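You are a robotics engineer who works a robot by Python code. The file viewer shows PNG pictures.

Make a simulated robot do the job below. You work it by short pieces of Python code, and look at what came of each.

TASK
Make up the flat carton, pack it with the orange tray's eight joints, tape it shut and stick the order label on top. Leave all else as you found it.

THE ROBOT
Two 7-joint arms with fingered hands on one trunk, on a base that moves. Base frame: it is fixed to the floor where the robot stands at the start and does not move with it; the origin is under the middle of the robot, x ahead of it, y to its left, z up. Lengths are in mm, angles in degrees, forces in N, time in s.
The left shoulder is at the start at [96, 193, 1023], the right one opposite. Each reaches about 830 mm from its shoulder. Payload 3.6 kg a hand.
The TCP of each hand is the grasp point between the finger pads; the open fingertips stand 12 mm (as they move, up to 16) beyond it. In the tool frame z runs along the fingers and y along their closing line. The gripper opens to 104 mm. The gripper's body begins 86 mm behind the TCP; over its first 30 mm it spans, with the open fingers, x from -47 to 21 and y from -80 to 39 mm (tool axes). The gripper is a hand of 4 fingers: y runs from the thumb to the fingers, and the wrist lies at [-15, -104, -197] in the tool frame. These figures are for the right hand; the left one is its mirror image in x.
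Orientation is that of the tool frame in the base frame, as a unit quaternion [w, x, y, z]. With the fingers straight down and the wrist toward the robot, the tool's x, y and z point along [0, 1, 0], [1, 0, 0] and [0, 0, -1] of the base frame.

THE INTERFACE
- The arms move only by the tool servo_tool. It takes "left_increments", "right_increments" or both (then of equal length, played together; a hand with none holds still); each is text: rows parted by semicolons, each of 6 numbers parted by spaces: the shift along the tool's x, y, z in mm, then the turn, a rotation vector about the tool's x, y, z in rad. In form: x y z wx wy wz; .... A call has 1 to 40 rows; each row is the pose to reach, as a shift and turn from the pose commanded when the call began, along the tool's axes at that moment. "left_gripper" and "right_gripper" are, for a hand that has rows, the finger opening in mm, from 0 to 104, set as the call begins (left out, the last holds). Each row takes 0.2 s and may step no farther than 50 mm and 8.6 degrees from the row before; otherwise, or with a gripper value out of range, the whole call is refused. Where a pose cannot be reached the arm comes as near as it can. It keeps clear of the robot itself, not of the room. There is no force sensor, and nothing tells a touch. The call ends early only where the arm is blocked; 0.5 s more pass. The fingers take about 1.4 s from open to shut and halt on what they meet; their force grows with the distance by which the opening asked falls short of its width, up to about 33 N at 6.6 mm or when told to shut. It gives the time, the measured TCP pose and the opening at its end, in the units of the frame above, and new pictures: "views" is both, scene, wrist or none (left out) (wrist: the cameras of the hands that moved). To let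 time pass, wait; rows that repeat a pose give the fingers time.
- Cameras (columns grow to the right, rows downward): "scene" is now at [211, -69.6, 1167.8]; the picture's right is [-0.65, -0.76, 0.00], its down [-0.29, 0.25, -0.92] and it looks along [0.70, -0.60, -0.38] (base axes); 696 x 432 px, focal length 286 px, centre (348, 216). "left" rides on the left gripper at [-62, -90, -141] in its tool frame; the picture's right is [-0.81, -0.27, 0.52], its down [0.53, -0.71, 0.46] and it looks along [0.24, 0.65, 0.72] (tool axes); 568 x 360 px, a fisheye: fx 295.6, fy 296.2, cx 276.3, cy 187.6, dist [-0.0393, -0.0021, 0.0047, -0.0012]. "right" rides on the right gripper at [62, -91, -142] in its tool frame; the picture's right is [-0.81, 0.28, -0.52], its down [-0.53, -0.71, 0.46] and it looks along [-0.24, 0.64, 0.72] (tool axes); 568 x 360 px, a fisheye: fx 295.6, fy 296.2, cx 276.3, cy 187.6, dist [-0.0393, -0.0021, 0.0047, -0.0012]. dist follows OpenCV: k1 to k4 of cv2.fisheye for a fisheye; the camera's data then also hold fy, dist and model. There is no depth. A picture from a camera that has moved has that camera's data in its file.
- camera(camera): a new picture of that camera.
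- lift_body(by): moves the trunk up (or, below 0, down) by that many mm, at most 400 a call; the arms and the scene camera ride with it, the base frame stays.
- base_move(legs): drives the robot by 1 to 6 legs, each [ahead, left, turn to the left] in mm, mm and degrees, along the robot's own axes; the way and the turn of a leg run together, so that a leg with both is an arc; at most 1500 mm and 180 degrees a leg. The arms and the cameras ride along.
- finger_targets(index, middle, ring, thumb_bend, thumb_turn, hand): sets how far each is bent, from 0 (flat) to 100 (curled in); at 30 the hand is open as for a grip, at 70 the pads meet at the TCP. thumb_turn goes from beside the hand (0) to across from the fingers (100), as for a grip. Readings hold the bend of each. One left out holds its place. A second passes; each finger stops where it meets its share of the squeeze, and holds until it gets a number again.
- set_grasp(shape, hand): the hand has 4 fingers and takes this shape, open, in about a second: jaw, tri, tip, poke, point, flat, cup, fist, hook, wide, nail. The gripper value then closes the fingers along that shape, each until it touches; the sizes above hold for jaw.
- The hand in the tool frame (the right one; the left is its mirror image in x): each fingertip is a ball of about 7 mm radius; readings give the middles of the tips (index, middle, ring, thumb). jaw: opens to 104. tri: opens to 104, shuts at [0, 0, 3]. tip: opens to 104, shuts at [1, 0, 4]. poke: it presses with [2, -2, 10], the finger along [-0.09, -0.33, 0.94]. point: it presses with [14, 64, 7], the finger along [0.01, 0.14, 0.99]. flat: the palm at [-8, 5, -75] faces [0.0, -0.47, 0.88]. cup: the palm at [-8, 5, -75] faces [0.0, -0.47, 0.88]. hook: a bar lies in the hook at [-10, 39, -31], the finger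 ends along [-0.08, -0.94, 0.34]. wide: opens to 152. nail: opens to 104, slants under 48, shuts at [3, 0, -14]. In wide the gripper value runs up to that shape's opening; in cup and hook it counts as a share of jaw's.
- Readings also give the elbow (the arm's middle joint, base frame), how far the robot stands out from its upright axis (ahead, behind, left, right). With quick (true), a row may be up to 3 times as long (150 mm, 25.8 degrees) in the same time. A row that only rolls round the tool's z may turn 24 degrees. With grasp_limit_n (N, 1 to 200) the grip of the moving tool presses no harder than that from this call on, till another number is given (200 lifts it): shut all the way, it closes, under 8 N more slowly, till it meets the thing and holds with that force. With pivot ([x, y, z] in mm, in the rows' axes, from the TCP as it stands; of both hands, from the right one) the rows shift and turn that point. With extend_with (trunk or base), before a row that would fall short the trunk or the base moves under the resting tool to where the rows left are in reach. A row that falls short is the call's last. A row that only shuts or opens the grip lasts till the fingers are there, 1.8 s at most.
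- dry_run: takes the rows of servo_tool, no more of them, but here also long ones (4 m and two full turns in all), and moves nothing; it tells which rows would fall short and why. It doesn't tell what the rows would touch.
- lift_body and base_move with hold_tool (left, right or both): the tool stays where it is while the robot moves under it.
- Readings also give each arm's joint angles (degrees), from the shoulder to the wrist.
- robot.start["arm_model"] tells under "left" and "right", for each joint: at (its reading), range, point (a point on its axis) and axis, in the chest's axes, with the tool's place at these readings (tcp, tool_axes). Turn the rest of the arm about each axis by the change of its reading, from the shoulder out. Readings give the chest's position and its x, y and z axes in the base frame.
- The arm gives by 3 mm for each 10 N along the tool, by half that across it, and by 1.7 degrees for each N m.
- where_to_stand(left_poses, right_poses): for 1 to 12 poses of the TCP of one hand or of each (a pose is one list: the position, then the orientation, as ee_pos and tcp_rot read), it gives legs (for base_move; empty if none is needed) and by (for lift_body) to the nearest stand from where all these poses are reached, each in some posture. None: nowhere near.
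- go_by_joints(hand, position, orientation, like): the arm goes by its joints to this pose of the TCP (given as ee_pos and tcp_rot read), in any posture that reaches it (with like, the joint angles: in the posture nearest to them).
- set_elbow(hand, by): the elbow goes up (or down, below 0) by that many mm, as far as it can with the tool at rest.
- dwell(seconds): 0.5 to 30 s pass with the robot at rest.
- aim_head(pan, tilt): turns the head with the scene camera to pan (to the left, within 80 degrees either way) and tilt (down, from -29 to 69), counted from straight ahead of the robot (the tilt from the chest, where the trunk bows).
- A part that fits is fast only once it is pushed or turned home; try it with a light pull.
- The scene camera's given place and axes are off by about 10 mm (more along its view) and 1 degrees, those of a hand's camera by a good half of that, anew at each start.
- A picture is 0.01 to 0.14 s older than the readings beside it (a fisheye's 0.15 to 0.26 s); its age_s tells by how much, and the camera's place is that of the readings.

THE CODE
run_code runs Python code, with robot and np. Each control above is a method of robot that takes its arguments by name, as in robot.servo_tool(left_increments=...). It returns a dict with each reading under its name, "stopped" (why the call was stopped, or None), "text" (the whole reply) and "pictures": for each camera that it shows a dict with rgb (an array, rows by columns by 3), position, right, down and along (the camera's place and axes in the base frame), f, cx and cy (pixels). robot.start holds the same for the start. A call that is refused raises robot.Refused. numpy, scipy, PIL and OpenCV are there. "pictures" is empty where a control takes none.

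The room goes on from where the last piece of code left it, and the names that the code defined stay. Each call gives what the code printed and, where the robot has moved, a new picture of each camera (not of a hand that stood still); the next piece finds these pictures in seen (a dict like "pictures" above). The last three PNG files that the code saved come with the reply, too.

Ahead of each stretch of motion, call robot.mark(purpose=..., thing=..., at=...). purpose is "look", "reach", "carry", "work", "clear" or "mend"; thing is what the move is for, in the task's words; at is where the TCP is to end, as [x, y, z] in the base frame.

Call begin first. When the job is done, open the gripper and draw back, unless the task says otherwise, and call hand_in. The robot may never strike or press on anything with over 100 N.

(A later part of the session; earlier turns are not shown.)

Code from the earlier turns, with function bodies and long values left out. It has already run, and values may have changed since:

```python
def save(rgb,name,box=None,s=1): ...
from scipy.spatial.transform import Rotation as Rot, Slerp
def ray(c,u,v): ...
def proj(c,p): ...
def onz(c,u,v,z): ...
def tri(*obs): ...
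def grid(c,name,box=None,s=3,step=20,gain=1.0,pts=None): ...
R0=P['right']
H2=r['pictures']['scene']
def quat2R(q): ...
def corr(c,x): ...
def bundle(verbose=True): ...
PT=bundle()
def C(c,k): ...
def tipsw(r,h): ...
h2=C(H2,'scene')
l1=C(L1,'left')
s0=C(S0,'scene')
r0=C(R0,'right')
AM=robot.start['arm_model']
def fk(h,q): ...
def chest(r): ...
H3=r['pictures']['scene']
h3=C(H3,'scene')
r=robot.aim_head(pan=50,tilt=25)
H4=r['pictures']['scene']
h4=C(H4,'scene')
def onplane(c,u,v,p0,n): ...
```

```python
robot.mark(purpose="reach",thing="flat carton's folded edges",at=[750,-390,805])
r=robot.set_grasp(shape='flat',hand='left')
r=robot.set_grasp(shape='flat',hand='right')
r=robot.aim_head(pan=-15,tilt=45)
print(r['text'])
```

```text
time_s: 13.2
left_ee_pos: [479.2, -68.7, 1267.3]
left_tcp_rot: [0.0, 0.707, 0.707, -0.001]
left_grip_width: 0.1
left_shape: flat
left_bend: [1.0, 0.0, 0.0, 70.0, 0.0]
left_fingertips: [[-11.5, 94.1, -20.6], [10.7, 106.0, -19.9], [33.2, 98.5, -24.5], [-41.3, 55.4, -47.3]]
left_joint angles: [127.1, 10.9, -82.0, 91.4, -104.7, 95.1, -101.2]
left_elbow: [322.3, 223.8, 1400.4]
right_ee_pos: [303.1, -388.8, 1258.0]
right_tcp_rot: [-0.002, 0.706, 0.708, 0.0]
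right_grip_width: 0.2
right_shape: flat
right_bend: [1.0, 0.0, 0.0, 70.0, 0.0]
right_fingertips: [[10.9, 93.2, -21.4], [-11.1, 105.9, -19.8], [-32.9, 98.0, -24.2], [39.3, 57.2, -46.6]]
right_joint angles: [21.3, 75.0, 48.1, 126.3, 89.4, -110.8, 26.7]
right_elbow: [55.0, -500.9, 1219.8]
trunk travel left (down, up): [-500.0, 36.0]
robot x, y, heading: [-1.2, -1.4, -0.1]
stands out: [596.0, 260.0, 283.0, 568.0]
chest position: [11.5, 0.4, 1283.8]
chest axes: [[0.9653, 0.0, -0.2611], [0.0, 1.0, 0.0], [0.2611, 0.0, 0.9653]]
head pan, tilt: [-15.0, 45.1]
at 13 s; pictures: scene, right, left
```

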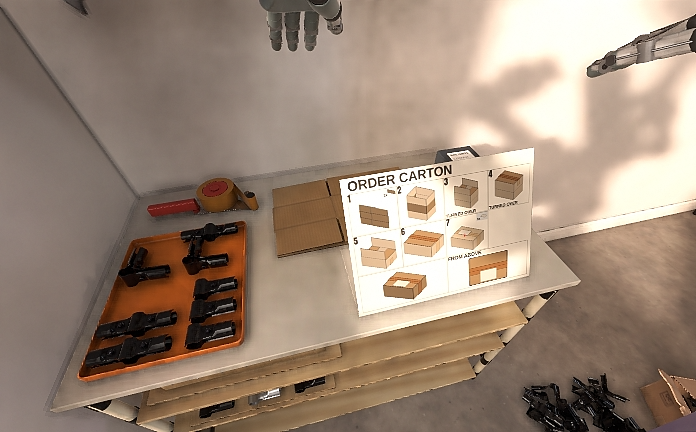

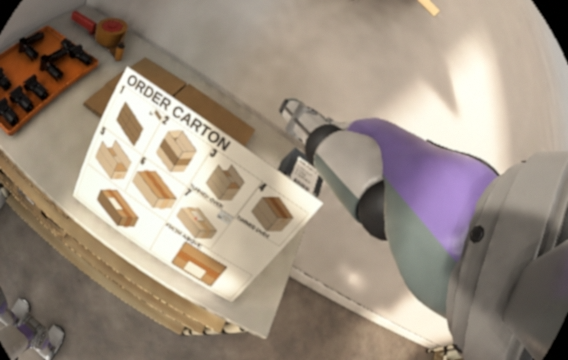

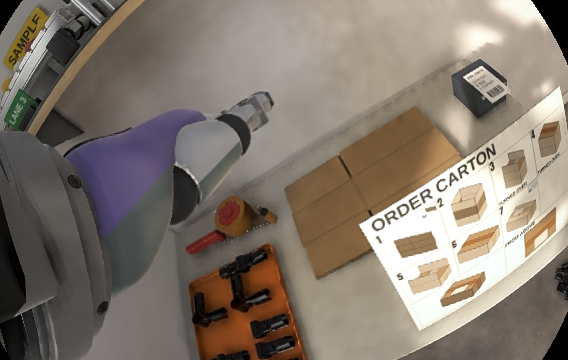

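```python
ZT=797.5
def nrm(v): v=np.array(v,float);return v/np.linalg.norm(v)
def RX(a): return Rot.from_euler('x',a,degrees=True).as_matrix()
def RY(a): return Rot.from_euler('y',a,degrees=True).as_matrix()
def RZ(a): return Rot.from_euler('z',a,degrees=True).as_matrix()
def R2q(R): q=Rot.from_matrix(R).as_quat();return [q[3],q[0],q[1],q[2]]
def Ryz(y,z):
    z=nrm(z);y=np.array(y,float);y=nrm(y-z*(y@z));return np.array([np.cross(y,z),y,z]).T
FT=nrm([0,.88,.47]);NT=nrm([0,-.47,.88])
def Rfn(f,n):
    return Ryz(f,n)@Ryz(FT,NT).T
def mir(h,p): p=np.array(p,float);return p*[-1,1,1] if h=='left' else p
def chest_model(bx,by,hd,lift):
    t=lift/250.;pitch=36.8+(15.1-36.8)*t;p=np.array([80.9+(12.6-80.9)*t,1.8,1034.9+249*t])
    return RZ(hd)@p+[bx,by,0],RZ(hd)@RY(pitch)
def armpts(h,q,ch):
    p,R,pts=fk(h,q);cp,cR=ch
    return cp+cR@p,cR@R,cp+cR@pts[1],cp+cR@pts[3],cp+cR@pts[5]
def jac(h,q):
    m=AM[h];Rr=np.eye(3);t=np.zeros(3);A=[];Pp=[]
    for i in range(7):
        p=np.array(m['point'][i]);a=nrm(m['axis'][i]);A.append(Rr@a);Pp.append(Rr@p+t)
        th=np.radians(q[i]-m['at'][i]);K=np.array([[0,-a[2],a[1]],[a[2],0,-a[0]],[-a[1],a[0],0]])
        R=np.eye(3)+np.sin(th)*K+(1-np.cos(th))*K@K
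        t=Rr@(p-R@p)+t;Rr=Rr@R
    p=Rr@np.array(m['tcp'])+t;R=Rr@np.array(m['tool_axes']).T
    A=np.array(A);J=np.vstack([np.cross(A,p-np.array(Pp)).T,A.T*200])
    return p,R,J
def ik(h,pos,R,ch,q0,it=60,marg=4):
    cp,cR=ch;pt=cR.T@(np.array(pos)-cp);Rt=cR.T@R;q=np.array(q0,float);rg=np.array(AM[h]['range']);lo=rg[:,0]+marg;hi=rg[:,1]-marg
    for k in range(it):
        p,Rc,J=jac(h,q);e=np.r_[pt-p,Rot.from_matrix(Rt@Rc.T).as_rotvec()*200]
        if np.linalg.norm(e)<0.5: break
        J=J.copy()
        for _ in range(3):
            dq=np.degrees(J.T@np.linalg.solve(J@J.T+np.eye(6)*100,e))
            bad=((q>=hi-1e-6)&(dq>0))|((q<=lo+1e-6)&(dq<0))
            if not bad.any(): break
            J[:,bad]=0
        dq*=min(1,20/max(abs(dq).max(),1e-9));q=np.clip(q+dq,lo,hi)
    return q,np.linalg.norm(e)
rng=np.random.default_rng(0)
def iks(h,pos,R,ch,n=25):
    rg=np.array(AM[h]['range']);out=[]
    for _ in range(n):
        q,e=ik(h,pos,R,ch,rng.uniform(rg[:,0]*.8,rg[:,1]*.8))
        if e<1: out.append(q)
    return out
def margin(h,q): rg=np.array(AM[h]['range']);return np.minimum(q-rg[:,0],rg[:,1]-q).min()
CB=np.array([405.,-101,ZT]);CU=np.array([152,-4.5,264]);CV=np.array([-12.,-423,0])
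def dcard(p):
    d=np.array(p)-CB;u=np.clip(d@CU/(CU@CU),0,1);v=np.clip(d@CV/(CV@CV),0,1);return np.linalg.norm(d-u*CU-v*CV)
def spheres(h,p,R,sh,el,wr):
    S=[(sh+(el-sh)*t,55,'upper') for t in np.linspace(.3,1,5)]+[(el+(wr-el)*t,58,'fore') for t in np.linspace(0,1,7)]
    S+=[(p+R@mir(h,[-15,-72,-153]),52,'wrist'),(p+R@mir(h,[-13,-35,-110]),42,'palm'),(p+R@mir(h,[-12,5,-88]),35,'palm'),(p+R@mir(h,[66,-98,-152]),24,'cam')]
    return S
def clear(h,q,ch):
    p,R,sh,el,wr=armpts(h,q,ch);best={}
    for c,rad,n in spheres(h,p,R,sh,el,wr):
        ds={'card':dcard(c)-rad,'lwall':494-0.028*c[0]-c[1]-rad,'bwall':972+0.028*c[1]-c[0]-rad,
            'table':np.hypot(max(372-c[0],0),max(c[2]-ZT,0))-rad,'shelf':np.hypot(max(760-c[0],0),max(1380-c[2],0))-rad}
        for k,v in ds.items():
            if k not in best or v<best[k][0]: best[k]=(round(v),n)
    return best
MID=np.array([-11.,106,-19.8])
def flatpose(h,tip,f,n):
    R=Rfn(f,n);return np.array(tip)-R@mir(h,MID),R
for base in [(215,-110,0,250),(215,-110,0,150),(215,-170,0,200)]:
  ch=chest_model(*base)
  for tilt in (10,20):
    for h,tip,lean,s in (('right',[775,-394,805],0,1),('left',[775,60,805],35,-1)):
        Rm=RY(-tilt)@RX(s*lean)
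        p,R=flatpose(h,tip,Rm@[0,0,-1],Rm@[0,s,0])
        sol=iks(h,p,R,ch,15)
        sol.sort(key=lambda q:-clear(h,q,ch)['card'][0])
        print(base,tilt,h,len(sol))
        for q in sol[:2]: print('   ',q,armpts(h,q,ch)[3],clear(h,q,ch)['card'],round(margin(h,q)))
```

```text
(215, -110, 0, 250) 10 right 7
    [ 106.    37.  -142.7   62.8  160.   -37.    70.7] [ 507.1 -474.3 1259.5] (66, 'fore') 4
    [ 97.5  -9.4 122.1  62.8 -75.8 -73.5  25. ] [ 554.  -274.1 1222.2] (65, 'fore') 14
(215, -110, 0, 250) 10 left 9
    [ 74.6  30.3 -89.9  27.2 156.5 -73.8  52.3] [ 491.6  216.7 1134.4] (276, 'fore') 7
    [  84.4   26.6 -136.2   27.1 -159.   -73.6   41.6] [ 509.   205.8 1157.2] (270, 'fore') 5
(215, -110, 0, 250) 20 right 8
    [  96.2   50.6 -120.3   76.1  125.1  -27.7   86.5] [ 459.7 -525.8 1230.6] (22, 'fore') 27
    [  94.1   51.2 -116.7   76.   121.6  -29.    88.3] [ 456.1 -527.7 1224.6] (20, 'fore') 30
(215, -110, 0, 250) 20 left 13
    [ 70.8  39.5 -86.7  45.2 156.9 -61.4  44.3] [ 462.   260.6 1134.2] (305, 'palm') 7
    [  72.2   39.6  -90.3   45.3  -19.9   61.  -136.9] [ 464.3  260.9 1138.1] (305, 'palm') 35
(215, -110, 0, 150) 10 right 11
    [121.9 -15.7 122.9  83.3 -82.8 -79.9  19. ] [ 579.4 -240.  1204. ] (66, 'fore') 7
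    [-41.5 139.1  23.7  83.3 160.  -35.7  77.3] [ 505.6 -496.3 1253.7] (63, 'fore') 4
(215, -110, 0, 150) 10 left 12
    [  87.8   51.6  -82.8   67.5  -34.4   62.1 -107.8] [ 469.5  310.9 1084.8] (296, 'upper') 53
    [  98.3   51.3 -101.4   67.3  -20.8   58.9 -115. ] [ 481.2  310.  1112.7] (296, 'upper') 46
(215, -110, 0, 150) 20 right 7
    [124.5 -16.9 127.2  94.8 -73.  -76.6   3. ] [ 576.5 -232.3 1215.5] (49, 'fore') 6
    [123.7 -17.5 126.1  94.9 -72.3 -77.5   3.2] [ 576.3 -229.7 1211.8] (48, 'fore') 6
(215, -110, 0, 150) 20 left 11
    [ 80.9  56.4 -76.5  76.4 143.5 -54.4  64.5] [ 441.9  328.5 1075.4] (304, 'upper') 20
    [  61.9   49.6  -43.2   76.3  -59.3   65.1 -104.4] [ 424.1  309.1 1018.4] (296, 'upper') 50
(215, -170, 0, 200) 10 right 12
    [120.4 -13.5 142.4  79.6 -90.1 -61.7  21.9] [ 566.4 -305.3 1263.2] (84, 'fore') 5
    [116.1 -18.  133.4  79.6 -82.9 -68.3  22.4] [ 563.6 -284.3 1242.9] (76, 'fore') 5
(215, -170, 0, 200) 10 left 10
    [  86.5   42.6 -100.1   39.4  -16.3   74.7 -126.8] [ 487.6  214.5 1125.8] (256, 'upper') 37
    [  76.8   42.1  -72.4   39.3  -38.9   78.4 -119.8] [ 475.5  212.9 1100. ] (253, 'upper') 37
(215, -170, 0, 200) 20 right 12
    [121.4 -16.2 143.   91.3 -73.3 -60.7   2.1] [ 562.9 -290.8 1267.6] (55, 'fore') 4
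    [-53.6 142.8  26.1  91.3 159.7 -11.9  75.4] [ 513. -539. 1277.] (45, 'fore') 4
(215, -170, 0, 200) 20 left 9
    [  70.1   49.1  -67.7   53.2  -38.2   68.8 -126.7] [ 441.   242.4 1093.5] (275, 'upper') 45
    [ 69.4  48.8 -66.1  53.  140.7 -69.2  53.6] [ 440.5  241.5 1091.4] (275, 'upper') 23
at 13 s; pictures: none, as the robot has not moved
```

```python
def family(h,p,R,ch,q,step=6,n=60):
    out=[q]
    for sgn in (1,-1):
        qq=q.copy();prev=None
        for _ in range(n):
            J=jac(h,qq)[2];v=np.linalg.svd(J)[2][-1]
            if prev is None: v=v*sgn
            elif v@prev<0: v=-v
            prev=v;q2,e=ik(h,p,R,ch,qq+v*step,it=8,marg=2)
            if e>1 or np.linalg.norm(q2-qq)<step*.3: break
            qq=q2;out.append(qq)
    return out
def minclear(h,q,ch): return min(clear(h,q,ch).values())
def bestpost(h,p,R,ch,n=10,k=4,wm=1.5,cap=70):
    al=[]
    for q in iks(h,p,R,ch,n):
        if any(np.linalg.norm(q-a)<10 for a in al): continue
        al+=family(h,p,R,ch,q)
    sc=[(min(min(v[0] for kk,v in clear(h,q,ch).items() if kk!='table'),cap)+wm*min(margin(h,q),25),q) for q in al]
    sc.sort(key=lambda t:-t[0]);out=[]
    for s,q in sc:
        if all(np.linalg.norm(q-o)>60 for o in out): out.append(q)
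        if len(out)>=k: break
    return out
def show(h,q,ch):
    c=clear(h,q,ch);print('   ',h,np.round(q),'el',np.round(armpts(h,q,ch)[3]),'marg',round(margin(h,q)),{k:v for k,v in c.items() if v[0]<100})
for base in [(220,-130,0,250),(220,-190,0,250),(205,-150,0,200)]:
  ch=chest_model(*base);print(base)
  for tilt,lean in ((5,0),(12,0),(8,-10)):
    Rm=RY(-tilt)@RX(lean);p,R=flatpose('right',[785,-396,805],Rm@[0,0,-1],Rm@[0,1,0]);print(' ',tilt,lean)
    for q in bestpost('right',p,R,ch,k=3): show('right',q,ch)
  Rm=RY(-22)@RX(-25);p,R=flatpose('left',[770,62,805],Rm@[0,0,-1],Rm@[0,-1,0])
  for q in bestpost('left',p,R,ch,k=3): show('left',q,ch)
```

```text
(220, -130, 0, 250)
  5 0
    right [  97.   36. -122.   54.  -41.   50.  -96.] el [ 513. -485. 1224.] marg 25 {'card': (64, 'fore'), 'bwall': (96, 'cam'), 'table': (93, 'palm')}
    right [  96.   36. -122.   54.  138.  -50.   84.] el [ 513. -486. 1224.] marg 25 {'card': (64, 'fore'), 'bwall': (96, 'cam'), 'table': (93, 'palm')}
    right [100.  -6. 130.  54. -90. -70.  36.] el [ 561. -311. 1231.] marg 17 {'card': (82, 'fore'), 'bwall': (96, 'cam'), 'table': (93, 'palm')}
  12 0
    right [103.  -9. 134.  66. -82. -65.  21.] el [ 563. -295. 1247.] marg 13 {'card': (77, 'fore'), 'table': (91, 'palm')}
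    right [  97.   43. -121.   66.  131.  -38.   87.] el [ 493. -514. 1230.] marg 26 {'card': (50, 'fore'), 'table': (91, 'palm')}
    right [ 73.  45. -75.  66.  96. -56.  97.] el [ 459. -523. 1158.] marg 59 {'card': (8, 'fore'), 'table': (91, 'palm')}
  8 -10
    right [  99.   37. -122.   65.  116.  -43.  106.] el [ 514. -487. 1235.] marg 25 {'card': (66, 'fore'), 'table': (93, 'palm')}
    right [  98.   37. -121.   65.  -65.   43.  -74.] el [ 513. -488. 1232.] marg 26 {'card': (65, 'fore'), 'table': (93, 'palm')}
    right [ 75.  39. -75.  65.  83. -63. 110.] el [ 480. -497. 1156.] marg 52 {'card': (13, 'fore'), 'table': (93, 'palm')}
    left [  47.   40.  -37.   66.  -76.   63. -110.] el [ 404.  250. 1077.] marg 52 {'table': (69, 'palm')}
    left [  68.   49.  -82.   66.  -40.   46. -122.] el [ 436.  281. 1147.] marg 50 {'table': (69, 'palm')}
    left [  40.   18.    5.   66. -113.   87. -112.] el [ 403.  161. 1022.] marg 28 {'table': (69, 'palm')}
(220, -190, 0, 250)
  5 0
    right [  97.   33. -121.   59.  -47.   45.  -86.] el [ 524. -528. 1226.] marg 26 {'card': (68, 'fore'), 'bwall': (96, 'cam'), 'table': (93, 'palm')}
    right [103. -13. 135.  59. -90. -65.  37.] el [ 559. -331. 1245.] marg 10 {'card': (89, 'fore'), 'bwall': (96, 'cam'), 'table': (93, 'palm')}
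    right [ 86.  36. -96.  59. 110. -54. 101.] el [ 506. -540. 1187.] marg 51 {'card': (40, 'fore'), 'bwall': (96, 'cam'), 'table': (93, 'palm')}
  12 0
    right [  99.   38. -123.   71.  127.  -33.   98.] el [ 511. -552. 1235.] marg 24 {'card': (57, 'fore'), 'table': (91, 'palm')}
    right [  99.   38. -123.   71.  -53.   33.  -82.] el [ 511. -552. 1235.] marg 24 {'card': (57, 'fore'), 'table': (91, 'palm')}
    right [ 75.  41. -79.  71. -88.  53. -72.] el [ 473. -566. 1156.] marg 62 {'card': (8, 'fore'), 'table': (91, 'palm')}
  8 -10
    right [  99.   31. -123.   68.  112.  -41.  116.] el [ 529. -520. 1236.] marg 24 {'card': (72, 'fore'), 'table': (93, 'palm')}
    right [  98.   32. -119.   68.  -71.   43.  -63.] el [ 527. -523. 1230.] marg 28 {'card': (69, 'fore'), 'table': (93, 'palm')}
    right [ 76.  34. -77.  68.  78. -63. 118.] el [ 493. -533. 1150.] marg 52 {'card': (13, 'fore'), 'table': (93, 'palm')}
    left [  50.   43.  -38.   56.  -70.   68. -119.] el [ 408.  203. 1094.] marg 47 {'table': (69, 'palm')}
    left [  70.   50.  -84.   56.  -33.   55. -131.] el [ 435.  226. 1154.] marg 41 {'table': (69, 'palm')}
    left [  44.   24.    6.   56. -109.   89. -119.] el [ 413.  132. 1042.] marg 26 {'table': (69, 'palm')}
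(205, -150, 0, 200)
  5 0
    right [ 109.   38. -124.   63.  -45.   50.  -88.] el [ 510. -515. 1210.] marg 23 {'card': (55, 'fore'), 'bwall': (96, 'cam'), 'table': (93, 'palm')}
    right [113. -10. 133.  63. -94. -71.  35.] el [ 562. -307. 1228.] marg 13 {'card': (80, 'fore'), 'bwall': (96, 'cam'), 'table': (93, 'palm')}
    right [ 103.   41. -111.   63.  124.  -54.   97.] el [ 502. -523. 1189.] marg 36 {'card': (40, 'fore'), 'bwall': (96, 'cam'), 'table': (93, 'palm')}
  12 0
    right [ 110.   44. -123.   74.  -53.   40.  -83.] el [ 490. -541. 1212.] marg 24 {'card': (42, 'fore'), 'table': (91, 'palm')}
    right [ 109.   44. -122.   74.  126.  -40.   97.] el [ 490. -542. 1212.] marg 25 {'card': (41, 'fore'), 'table': (91, 'palm')}
    right [ -59.  145.   32.   74.  -20.   32. -102.] el [ 513. -508. 1257.] marg 2 {'card': (67, 'fore'), 'table': (91, 'palm')}
  8 -10
    right [ 111.   37. -124.   72.  115.  -45.  112.] el [ 514. -510. 1220.] marg 23 {'card': (61, 'fore'), 'table': (93, 'palm')}
    right [ 111.   37. -123.   72.  -66.   46.  -67.] el [ 513. -511. 1218.] marg 24 {'card': (59, 'fore'), 'table': (93, 'palm')}
    right [ 86.  41. -78.  72.  84. -67. 117.] el [ 484. -525. 1131.] marg 48 {'card': (-1, 'fore'), 'table': (93, 'palm')}
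    left [ 76.  55. -79.  72. 136. -49.  64.] el [ 423.  283. 1120.] marg 28 {'table': (69, 'palm')}
    left [ 52.  44. -33.  72. 104. -67.  76.] el [ 398.  251. 1044.] marg 48 {'table': (69, 'palm')}
    left [  54.   46.  -39.   72.  -73.   64. -105.] el [ 400.  258. 1053.] marg 51 {'table': (69, 'palm')}
at 13 s; pictures: none, as the robot has not moved
```

```python
ST={};CMD={}
def upd(r,keep=False):
    ST.update({k:v for k,v in r.items() if k not in('pictures',)})
    if not keep:
        for h in('left','right'): CMD[h]=pose(h)
    if r.get('stopped'): print('STOPPED',r['stopped'])
    return r
def pose(h): return np.array(ST[h+'_ee_pos'],float),quat2R(ST[h+'_tcp_rot'])
def Q(h): return np.array(ST[h+'_joint angles'],float)
def CH(): return chest(ST)
def tips(h): return np.array(tipsw(ST,h))
def status(hs=('left','right')):
    for h in hs:
        p,R=pose(h);pc,Rc=CMD[h]
        print(h,'tcp',p,'err',p-pc,'rot',np.degrees(Rot.from_matrix(R@Rc.T).as_rotvec()),'q',np.round(Q(h)),'el',ST[h+'_elbow'],'w',ST[h+'_grip_width'],{k:v for k,v in clear(h,Q(h),CH()).items() if v[0]<70})
    print('t',ST['time_s'],'base',ST['robot x, y, heading'],'chest',ST['chest position'])
def gbj(h,p,R,like=None):
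    kw=dict(hand=h,position=[float(x) for x in p],orientation=[float(x) for x in R2q(R)])
    if like is not None: kw['like']=[float(x) for x in like]
    r=upd(robot.go_by_joints(**kw),keep=True);CMD[h]=(np.array(p,float),R) if not r.get('stopped') else pose(h);return r
upd(r)
robot.mark(purpose="reach",thing="flat carton's folded edges",at=[785,-400,805])
r=upd(robot.base_move(legs=[[220,-130,0]]))
status()
ch=CH()
RmR=RY(-8)@RX(-8);RmL=RY(-22)@RX(-25)
pR,RR=flatpose('right',[785,-406,805],RmR@[0,0,-1],RmR@[0,1,0])
pL,RL=flatpose('left',[770,72,805],RmL@[0,0,-1],RmL@[0,-1,0])
qR,e=ik('right',pR,RR,ch,[99,37,-122,65,116,-43,106]);print(e);show('right',qR,ch)
qL,e=ik('left',pL,RL,ch,[60,45,-60,66,-55,52,-118]);print(e);show('left',qL,ch)
for h,p,R,q in(('right',pR,RR,qR),('left',pL,RL,qL)):
    for dz in (40,80,120,160):
        q,e=ik(h,p+[0,0,dz],R,ch,q);print(dz,round(e,1),end='');show(h,q,ch)
```

```text
STOPPED stopped in leg 1: the robot was blocked (the scanner: something stands in the base's way); the commanded pose is now the measured one
left tcp [ 587.4 -132.9 1266.8] err [0. 0. 0.] rot [0. 0. 0.] q [ 127.   11.  -82.   91. -105.   95. -101.] el [426.2, 160.5, 1399.2] w 0.1 {}
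right tcp [ 411.6 -454.7 1257.1] err [0. 0. 0.] rot [0. 0. 0.] q [  21.   75.   48.  126.   89. -111.   26.] el [166.0, -563.3, 1220.5] w 0.2 {}
t 19.3 base [105.5, -65.5, 0.1] chest [120.8, -64.7, 1283.4]
52.0468716023756
    right [  89.   27. -108.   26.  130.  -57.   78.] el [ 417. -373. 1187.] marg 24 {'card': (11, 'fore'), 'table': (96, 'palm')}
15.469137908294982
    left [  72.   21.  -61.   26.  -59.   61. -124.] el [ 400.  216. 1127.] marg 24 {'table': (74, 'palm')}
40 40.9    right [  93.   27. -109.   26.  130.  -61.   79.] el [ 422. -374. 1208.] marg 24 {'card': (43, 'fore')}
80 32.4    right [  98.   27. -112.   26.  131.  -65.   80.] el [ 426. -375. 1229.] marg 24 {'card': (73, 'fore')}
120 26.3    right [ 102.   27. -114.   26.  132.  -68.   80.] el [ 429. -375. 1251.] marg 24 {}
160 22.7    right [ 107.   27. -118.   26.  135.  -72.   81.] el [ 431. -375. 1272.] marg 24 {'shelf': (96, 'fore')}
40 0.4    left [  77.   20.  -62.   21.  -59.   66. -123.] el [ 414.  209. 1149.] marg 19 {}
80 0.5    left [  78.   27.  -63.   38.  -61.   63. -112.] el [ 402.  248. 1156.] marg 36 {}
120 0.1    left [  80.   31.  -64.   46.  -62.   63. -105.] el [ 399.  268. 1171.] marg 44 {}
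160 0.1    left [ 83.  34. -65.  52. -62.  64. -99.] el [ 398.  280. 1187.] marg 50 {}
at 19 s; pictures: scene, right, left
```

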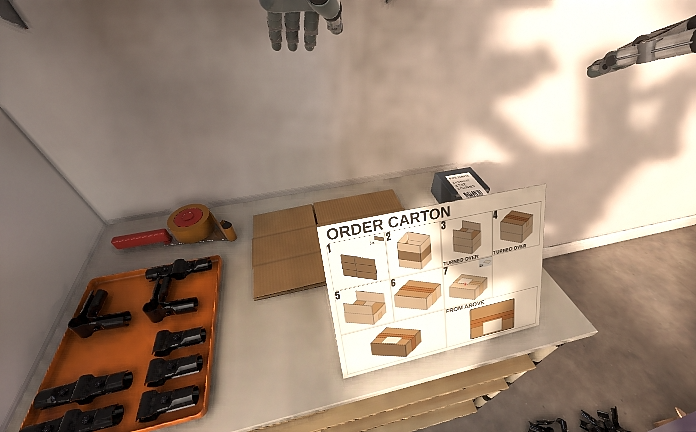

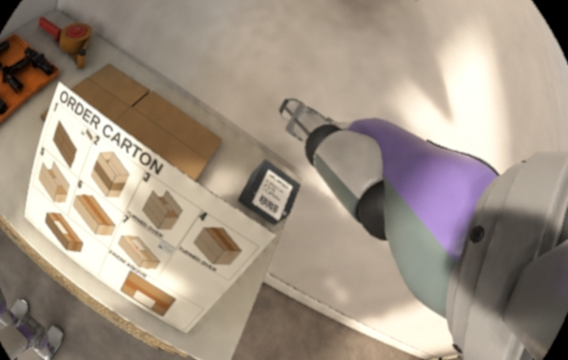

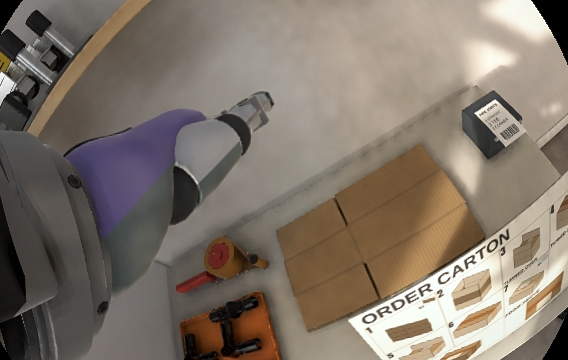

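```python
H5=seen['scene'];L2=seen['left'];R2=seen['right']
print('pile',onz(h3,522,300,30),onz(h3,545,352,30),'box',onz(h3,515,385,250),onz(h3,500,414,200))
for base in [(106,-130,0,150),(106,-130,0,80),(106,-130,15,150),(106,-130,25,150),(106,-150,25,200)]:
  ch=chest_model(*base);print(base)
  for x,tilt,lean in ((770,3,-5),(735,0,-5),(785,10,-5)):
    Rm=RY(-tilt)@RX(lean);p,R=flatpose('right',[x,-396,806],Rm@[0,0,-1],Rm@[0,1,0]);print(' ',x,tilt,lean)
    for q in bestpost('right',p,R,ch,n=6,k=1,wm=1): show('right',q,ch)
  Rm=RY(-35)@RX(-20);p,R=flatpose('left',[760,62,805],Rm@[0,0,-1],Rm@[0,-1,0])
  for q in bestpost('left',p,R,ch,n=6,k=1): show('left',q,ch)
grid(L2,'a.png',(260,70,540,345),4.5)
```

```text
pile [ 209.4 -741.1   30. ] [  -0.2 -787.4   30. ] box [ -82. -530.  250.] [-175.8 -484.2  200. ]
(106, -130, 0, 150)
  770 3 -5
  735 0 -5
    right [ 114.   27. -122.   39.  137.  -69.   90.] el [ 454. -440. 1162.] marg 25 {'card': (15, 'fore'), 'table': (95, 'palm')}
  785 10 -5
    right [ 112.   26. -121.   36.  137.  -61.   86.] el [ 456. -434. 1155.] marg 26 {'card': (9, 'fore'), 'table': (93, 'palm')}
    left [ 81.  51. -72.  74. 123. -41.  69.] el [ 354.  288. 1066.] marg 41 {'table': (62, 'palm')}
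(106, -130, 0, 80)
  770 3 -5
    right [ 128.   29. -122.   43.  -44.   72.  -87.] el [ 468. -448. 1130.] marg 25 {'card': (-4, 'fore'), 'table': (95, 'palm')}
  735 0 -5
    right [ 135.   -8.  134.   55.   67.   80. -128.] el [ 488. -300. 1169.] marg 13 {'card': (22, 'fore'), 'table': (95, 'palm')}
  785 10 -5
    right [ 134.   -8.  131.   53. -103.  -74.   48.] el [ 490. -298. 1160.] marg 15 {'card': (15, 'fore'), 'table': (93, 'palm')}
    left [ 63.  33. -11.  87.  78. -78.  88.] el [351. 228. 897.] marg 37 {'table': (44, 'fore')}
(106, -130, 15, 150)
  770 3 -5
    right [118.   7. 123.  52. -97. -78.  45.] el [ 524. -282. 1181.] marg 24 {'card': (41, 'fore'), 'table': (95, 'palm')}
  735 0 -5
    right [ -44.  143.    6.   62.   -0.   53. -107.] el [ 494. -415. 1245.] marg 4 {'card': (62, 'fore'), 'table': (95, 'palm')}
  785 10 -5
    right [ 125.    9.  136.   61.   76.   65. -142.] el [ 523. -289. 1214.] marg 11 {'card': (56, 'fore'), 'table': (93, 'palm')}
    left [ 100.   26. -101.   55.  -31.   41. -127.] el [ 357.  252. 1100.] marg 45 {'table': (62, 'palm')}
(106, -130, 25, 150)
  770 3 -5
    right [ 125.   20.  131.   63.   73.   71. -141.] el [ 550. -273. 1215.] marg 16 {'card': (69, 'fore'), 'table': (95, 'palm')}
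  735 0 -5
    right [ -33.  129.   -2.   71.   -7.   49. -106.] el [ 504. -424. 1259.] marg 18 {'card': (70, 'fore'), 'table': (95, 'palm')}
  785 10 -5
    right [ -35.  131.   -4.   69.    3.   40. -116.] el [ 510. -414. 1257.] marg 16 {'card': (70, 'fore'), 'table': (93, 'palm')}
    left [ 86.   2. -52.  33.  99. -63.  57.] el [ 339.  180. 1045.] marg 25 {'table': (62, 'palm')}
(106, -150, 25, 200)
  770 3 -5
    right [ 111.   18.  131.   55.   79.   70. -138.] el [ 540. -290. 1218.] marg 16 {'card': (68, 'fore'), 'table': (95, 'palm')}
  735 0 -5
    right [112.  14. 127.  64. -97. -73.  38.] el [ 539. -269. 1224.] marg 20 {'card': (66, 'fore'), 'table': (95, 'palm')}
  785 10 -5
    right [113.  16. 130.  62. -92. -65.  32.] el [ 540. -276. 1225.] marg 17 {'card': (66, 'fore'), 'table': (93, 'palm')}
at 19 s; pictures: a.png
```

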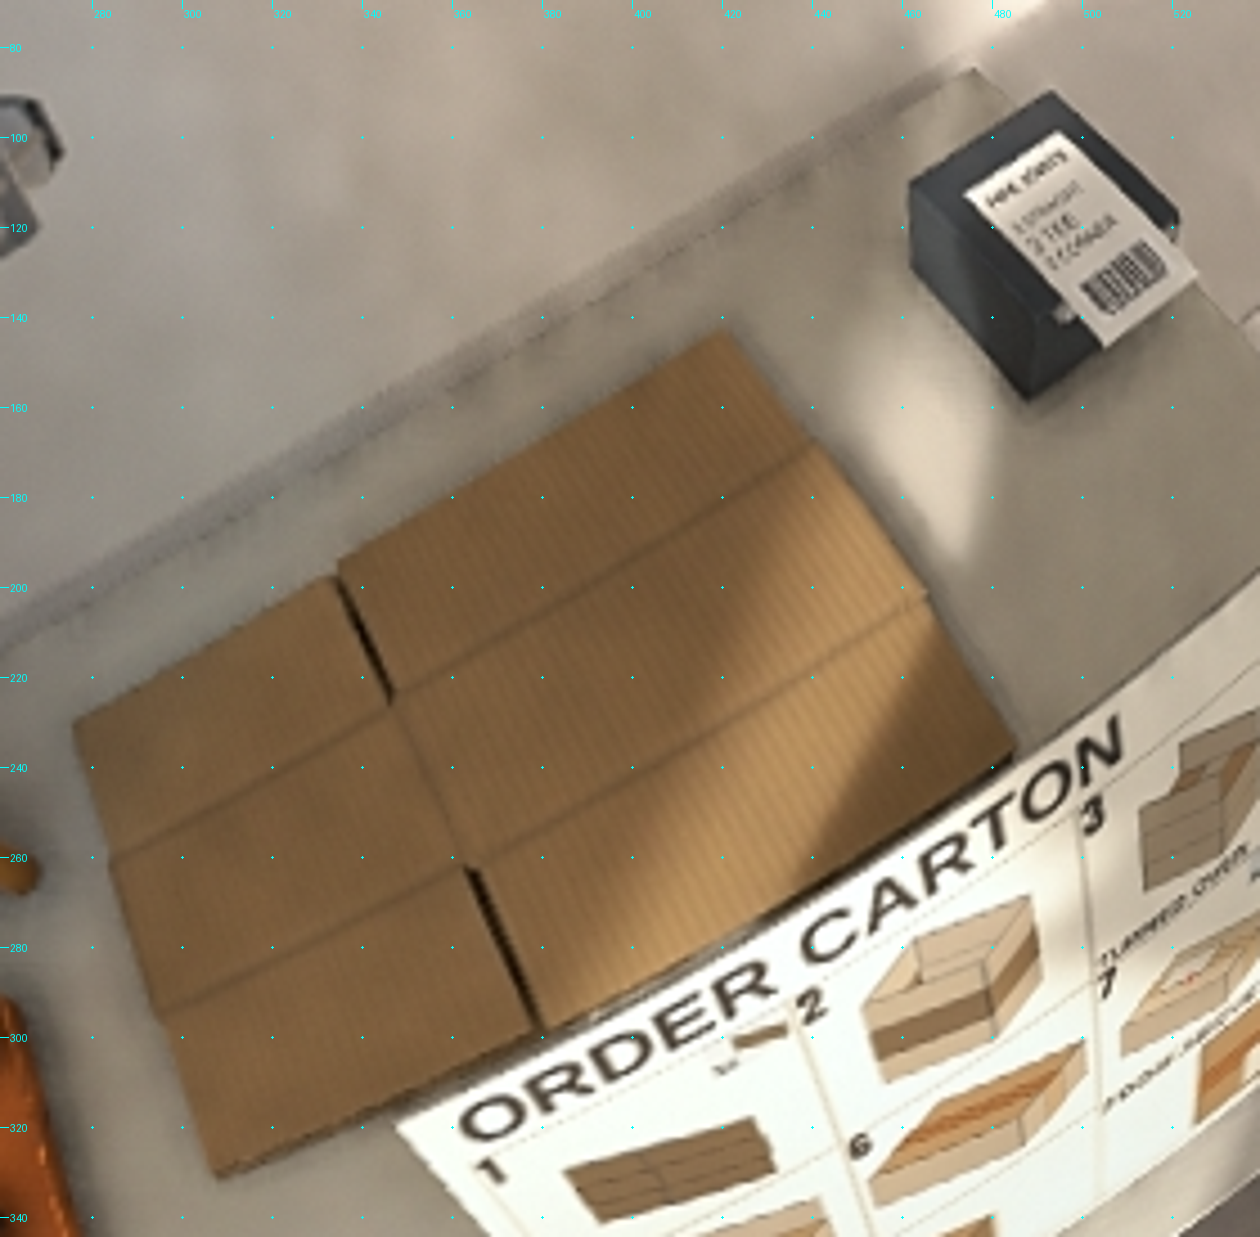

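```python
h5=C(H5,'scene');l2=C(L2,'left');r2=C(R2,'right')
grid(h5,'a.png',(240,160,600,390),4,pts=[PT[k] for k in PT])
grid(r2,'b.png',(0,40,320,345),4,pts=[PT[k] for k in PT])
grid(h3,'c.png',(380,80,440,200),10,step=10)
```

```text
at 19 s; pictures: a.png, b.png, c.png
```

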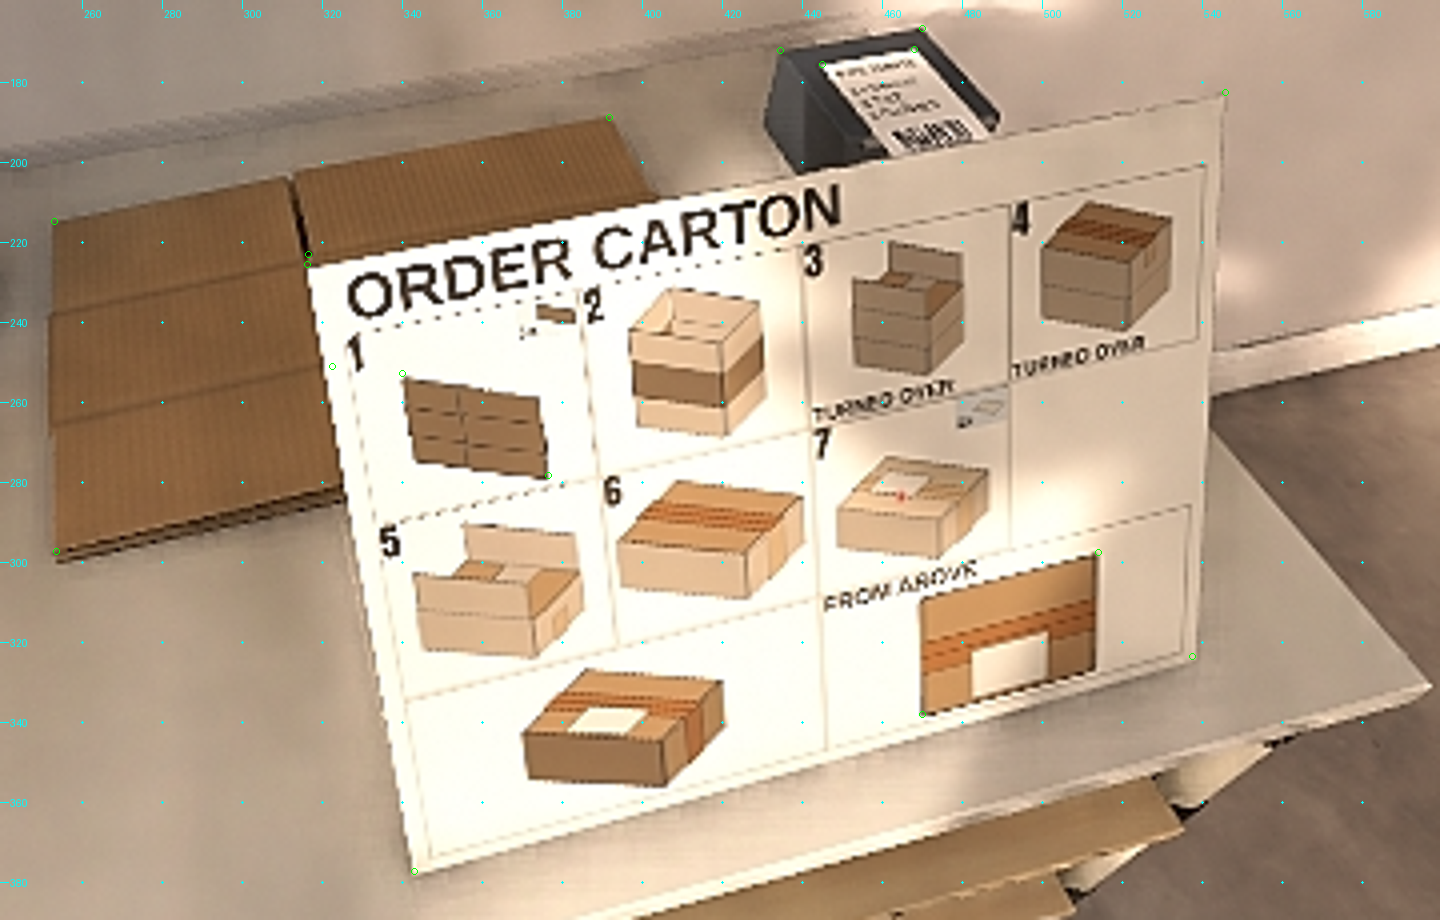

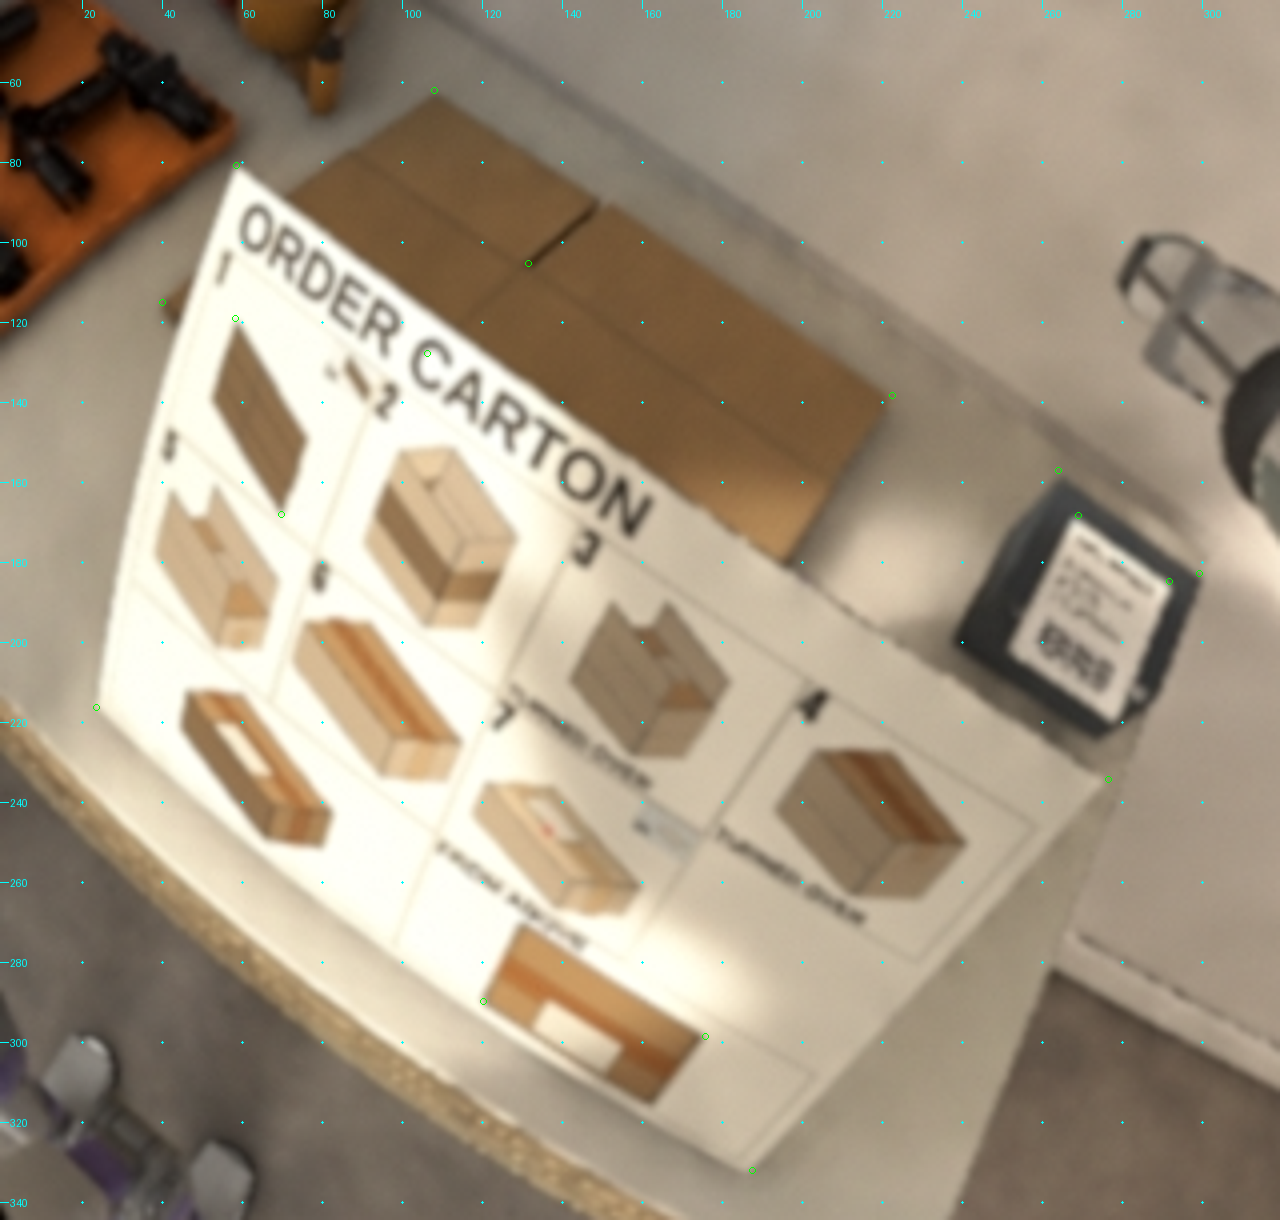

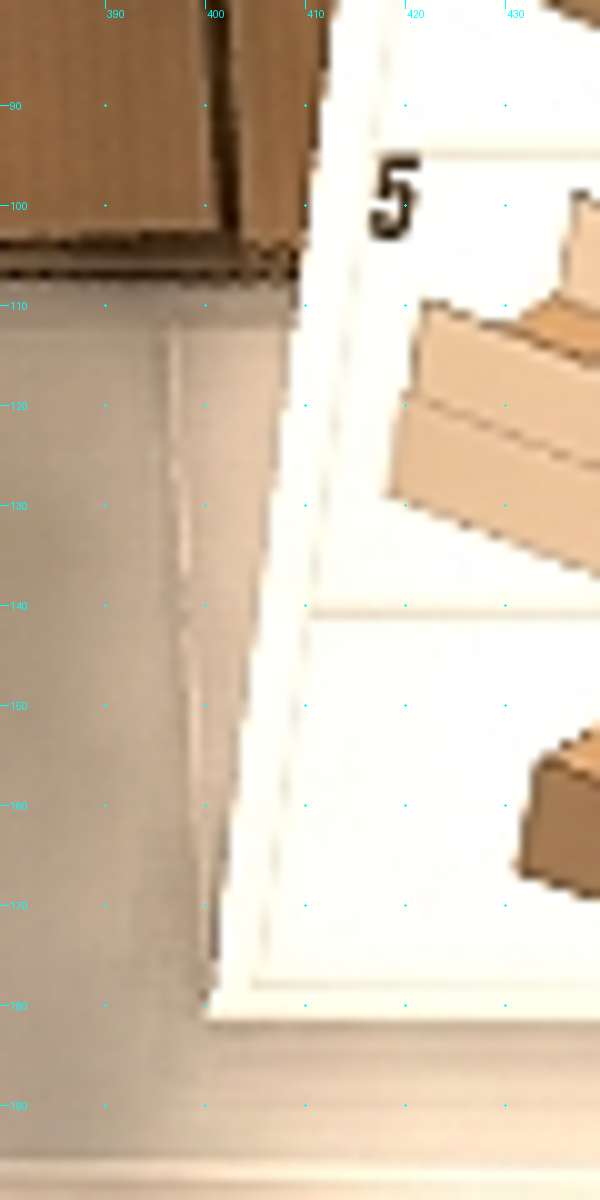

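```python
from scipy.ndimage import gaussian_filter1d
def mkpath(wps,v=36,w=7.0,round_=0.8,ease=True):
    # wps: {hand:[(p,R),...]} equal counts, starts from CMD; returns {hand:[(p,R)] per row}
    hs=list(wps);n=len(wps[hs[0]]);W={h:[CMD[h]]+[(np.array(p,float),R) for p,R in wps[h]] for h in hs}
    vs=np.broadcast_to(v,(n,));cost=[]
    for i in range(n):
        cost.append(max(1e-3,*[max(np.linalg.norm(W[h][i+1][0]-W[h][i][0])/vs[i],np.degrees(Rot.from_matrix(W[h][i+1][1]@W[h][i][1].T).magnitude())/w) for h in hs]))
    s=np.r_[0,np.cumsum(cost)];T=s[-1];a=min(2.0,T) if ease else 1e-6
    N=max(1,int(np.ceil(T+a-1e-6)));t=np.arange(1,N+1)*(T+a)/N
    u=np.where(t<a,t*t/(2*a),np.where(t>T,T-(T+a-t)**2/(2*a),t-a/2));u=np.clip(u,0,T)
    out={}
    for h in hs:
        Pn=np.array([x[0] for x in W[h]]);sl=Slerp(s,Rot.from_matrix([x[1] for x in W[h]]));rows=[]
        for uu in u:
            d=min(round_,uu,T-uu);us=np.clip(uu+np.linspace(-d,d,7),0,T)
            p=np.mean([[np.interp(x,s,Pn[:,k]) for k in range(3)] for x in us],0)
            rows.append((p,sl(us).mean().as_matrix()))
        out[h]=rows
    return out
def rowtxt(h,rows):
    p0,R0=CMD[h];o=[]
    for p,R in rows:
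        d=R0.T@(p-p0);w=Rot.from_matrix(R0.T@R).as_rotvec();o.append('%.2f %.2f %.2f %.5f %.5f %.5f'%(*d,*w))
    return '; '.join(o)
def predict(path,ch=None,q0=None,verbose=True):
    ch=ch or CH();res={}
    for h,rows in path.items():
        q=Q(h) if not q0 else q0[h];worst={};em=0;mm=999
        for i,(p,R) in enumerate(rows):
            q,e=ik(h,p,R,ch,q,it=20,marg=1);em=max(em,e);mm=min(mm,margin(h,q))
            for k,vv in clear(h,q,ch).items():
                if k not in worst or vv[0]<worst[k][0]: worst[k]=(*vv,i)
        if verbose: print('pred',h,len(rows),'rows err',round(em,1),'marg',round(mm),'q',np.round(q),{k:v for k,v in worst.items() if v[0]<60})
        res[h]=q
    return res
LAST={}
def play(path,grip=None,views=None,**kw):
    hs=list(path);N=len(path[hs[0]]);i=0
    while i<N:
        j=min(N,i+40);a={h+'_increments':rowtxt(h,path[h][i:j]) for h in hs}
        if grip and i==0:
            for h,g in grip.items(): a[h+'_gripper']=g
        if views and j==N: a['views']=views
        r=upd(robot.servo_tool(**a,**kw),keep=True);LAST['r']=r
        if r.get('stopped'):
            print(r['text'].split('\n')[0][:300])
            for h in hs: CMD[h]=pose(h)
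            return r
        for h in hs: CMD[h]=path[h][j-1]
        i=j
    return r
def go(left=None,right=None,v=36,w=7.0,round_=0.8,grip=None,views=None,test=False,ease=True,**kw):
    wps={h:x for h,x in(('left',left),('right',right)) if x is not None}
    path=mkpath(wps,v,w,round_,ease)
    if test:
        predict(path)
        a={h+'_increments':rowtxt(h,path[h][:40]) for h in path}
        try: print('dry:',robot.dry_run(**a)['text'][:600])
        except robot.Refused as e: print('refused',e)
        return path
    return play(path,grip,views,**kw)
def grip(h,g,n=1,**kw): return play({h:[CMD[h]]*n},grip={h:g},**kw)
def shape(h,s): return upd(robot.set_grasp(shape=s,hand=h),keep=True)
def head(p,t):
    r=upd(robot.aim_head(pan=p,tilt=t),keep=True);return C(r['pictures']['scene'],'scene')
def cam(k):
    r=robot.camera(camera=k);return C(r['pictures'][k],k)
cu=nrm([152,-4.5,262]);cv=nrm([-13,-423,0]);cn=np.cross(cv,cu)*-1;print(cn*100)
ctop=np.array([550.3,-317,1061.6])
Rcard=Ryz(cn,-cu);pcard=ctop-42*cu+1.5*cn
_=go(right=[(pcard+110*cu,Rcard),(pcard,Rcard)],v=[36,22],test=True)
```

```text
[ 86.4  -2.7 -50.2]
pred right 15 rows err 0.3 marg 6 q [-36. 136.  28. 106. 106. -50.  45.] {'card': (11, 'palm', 14)}
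dry: every row is in reach
right fingertips at the last pose, as now bent (base frame): [[622.0, -308.0, 996.0], [632.0, -331.0, 989.0], [626.0, -352.0, 996.0], [604.0, -279.0, 1036.0]]
at 19 s; pictures: scene
```

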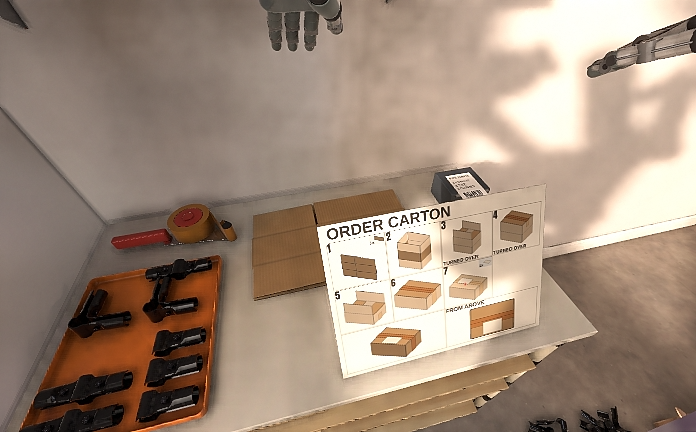

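```python
robot.mark(purpose="reach",thing="instruction card that blocks the way to the carton",at=[float(x) for x in pcard])
shape('right','jaw')
r=go(right=[(pcard+110*cu,Rcard),(pcard,Rcard)],v=[36,22],grip={'right':56})
status(['right']);print(ST['right_fingertips'],ST['right_bend'])
```

```text
right tcp [ 531.8 -316.4 1024.5] err [ 1.3  0.  -0. ] rot [-0.2 -0.1 -0. ] q [-36. 135.  30. 106. 105. -51.  46.] el [335.8, -466.5, 1401.8] w 54.6 {'card': (13, 'palm')}
t 24.0 base [105.5, -65.5, 0.1] chest [120.8, -64.8, 1283.4]
[[6.3, 34.5, 3.7], [-11.5, 35.0, 3.9], [-27.0, 35.7, -0.3], [-0.2, -36.8, 3.3]] [49.0, 49.0, 49.0, 50.0, 100.0]
at 24 s; pictures: scene, right
```

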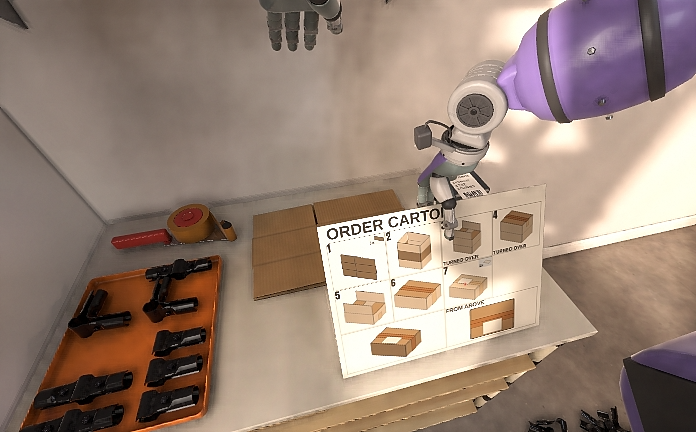

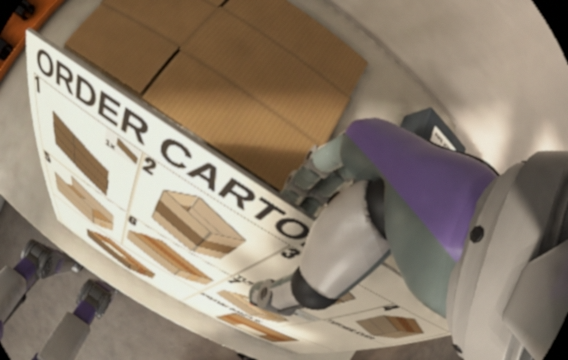

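```python
R3=seen['right'];H6=seen['scene']
r=grip('right',0,grasp_limit_n=20)
status(['right']);print(ST['right_fingertips'],ST['right_bend'])
robot.mark(purpose="carry",thing="instruction card that blocks the way to the carton",at=[float(x) for x in pcard+10*cv])
r=go(right=[(pcard+10*cv+[0,0,2],Rcard)],v=5)
status(['right']);print(ST['right_fingertips'],ST['right_bend'])
h=cam('scene');grid(h,'a.png',(240,160,600,390),4,pts=[PT[k] for k in PT])
```

```text
right tcp [ 531.4 -316.4 1024.7] err [0.9 0.  0.2] rot [-0.3 -0.1  0.1] q [-36. 135.  30. 106. 105. -51.  46.] el [335.8, -466.5, 1401.8] w 0.6 {'card': (12, 'palm')}
t 26.7 base [105.5, -65.5, 0.1] chest [120.5, -64.7, 1283.4]
[[6.1, 2.5, 3.8], [-11.2, 3.7, 1.3], [-27.7, 2.5, 0.9], [-0.4, -10.6, 2.9]] [71.0, 71.0, 71.0, 67.0, 100.0]
right tcp [ 530.6 -327.4 1026.1] err [ 0.4 -1.  -0.4] rot [-0.1 -0.1 -0.1] q [-36. 133.  29. 106. 105. -51.  44.] el [328.5, -475.8, 1401.6] w 0.1 {'card': (12, 'palm')}
t 28.0 base [105.5, -65.5, 0.1] chest [121.0, -64.7, 1283.4]
[[6.1, 2.5, 3.8], [-9.9, 3.1, 2.0], [-27.7, 2.5, 0.9], [0.1, -10.1, 3.0]] [70.0, 71.0, 71.0, 68.0, 100.0]
at 28 s; pictures: scene, right, a.png
```

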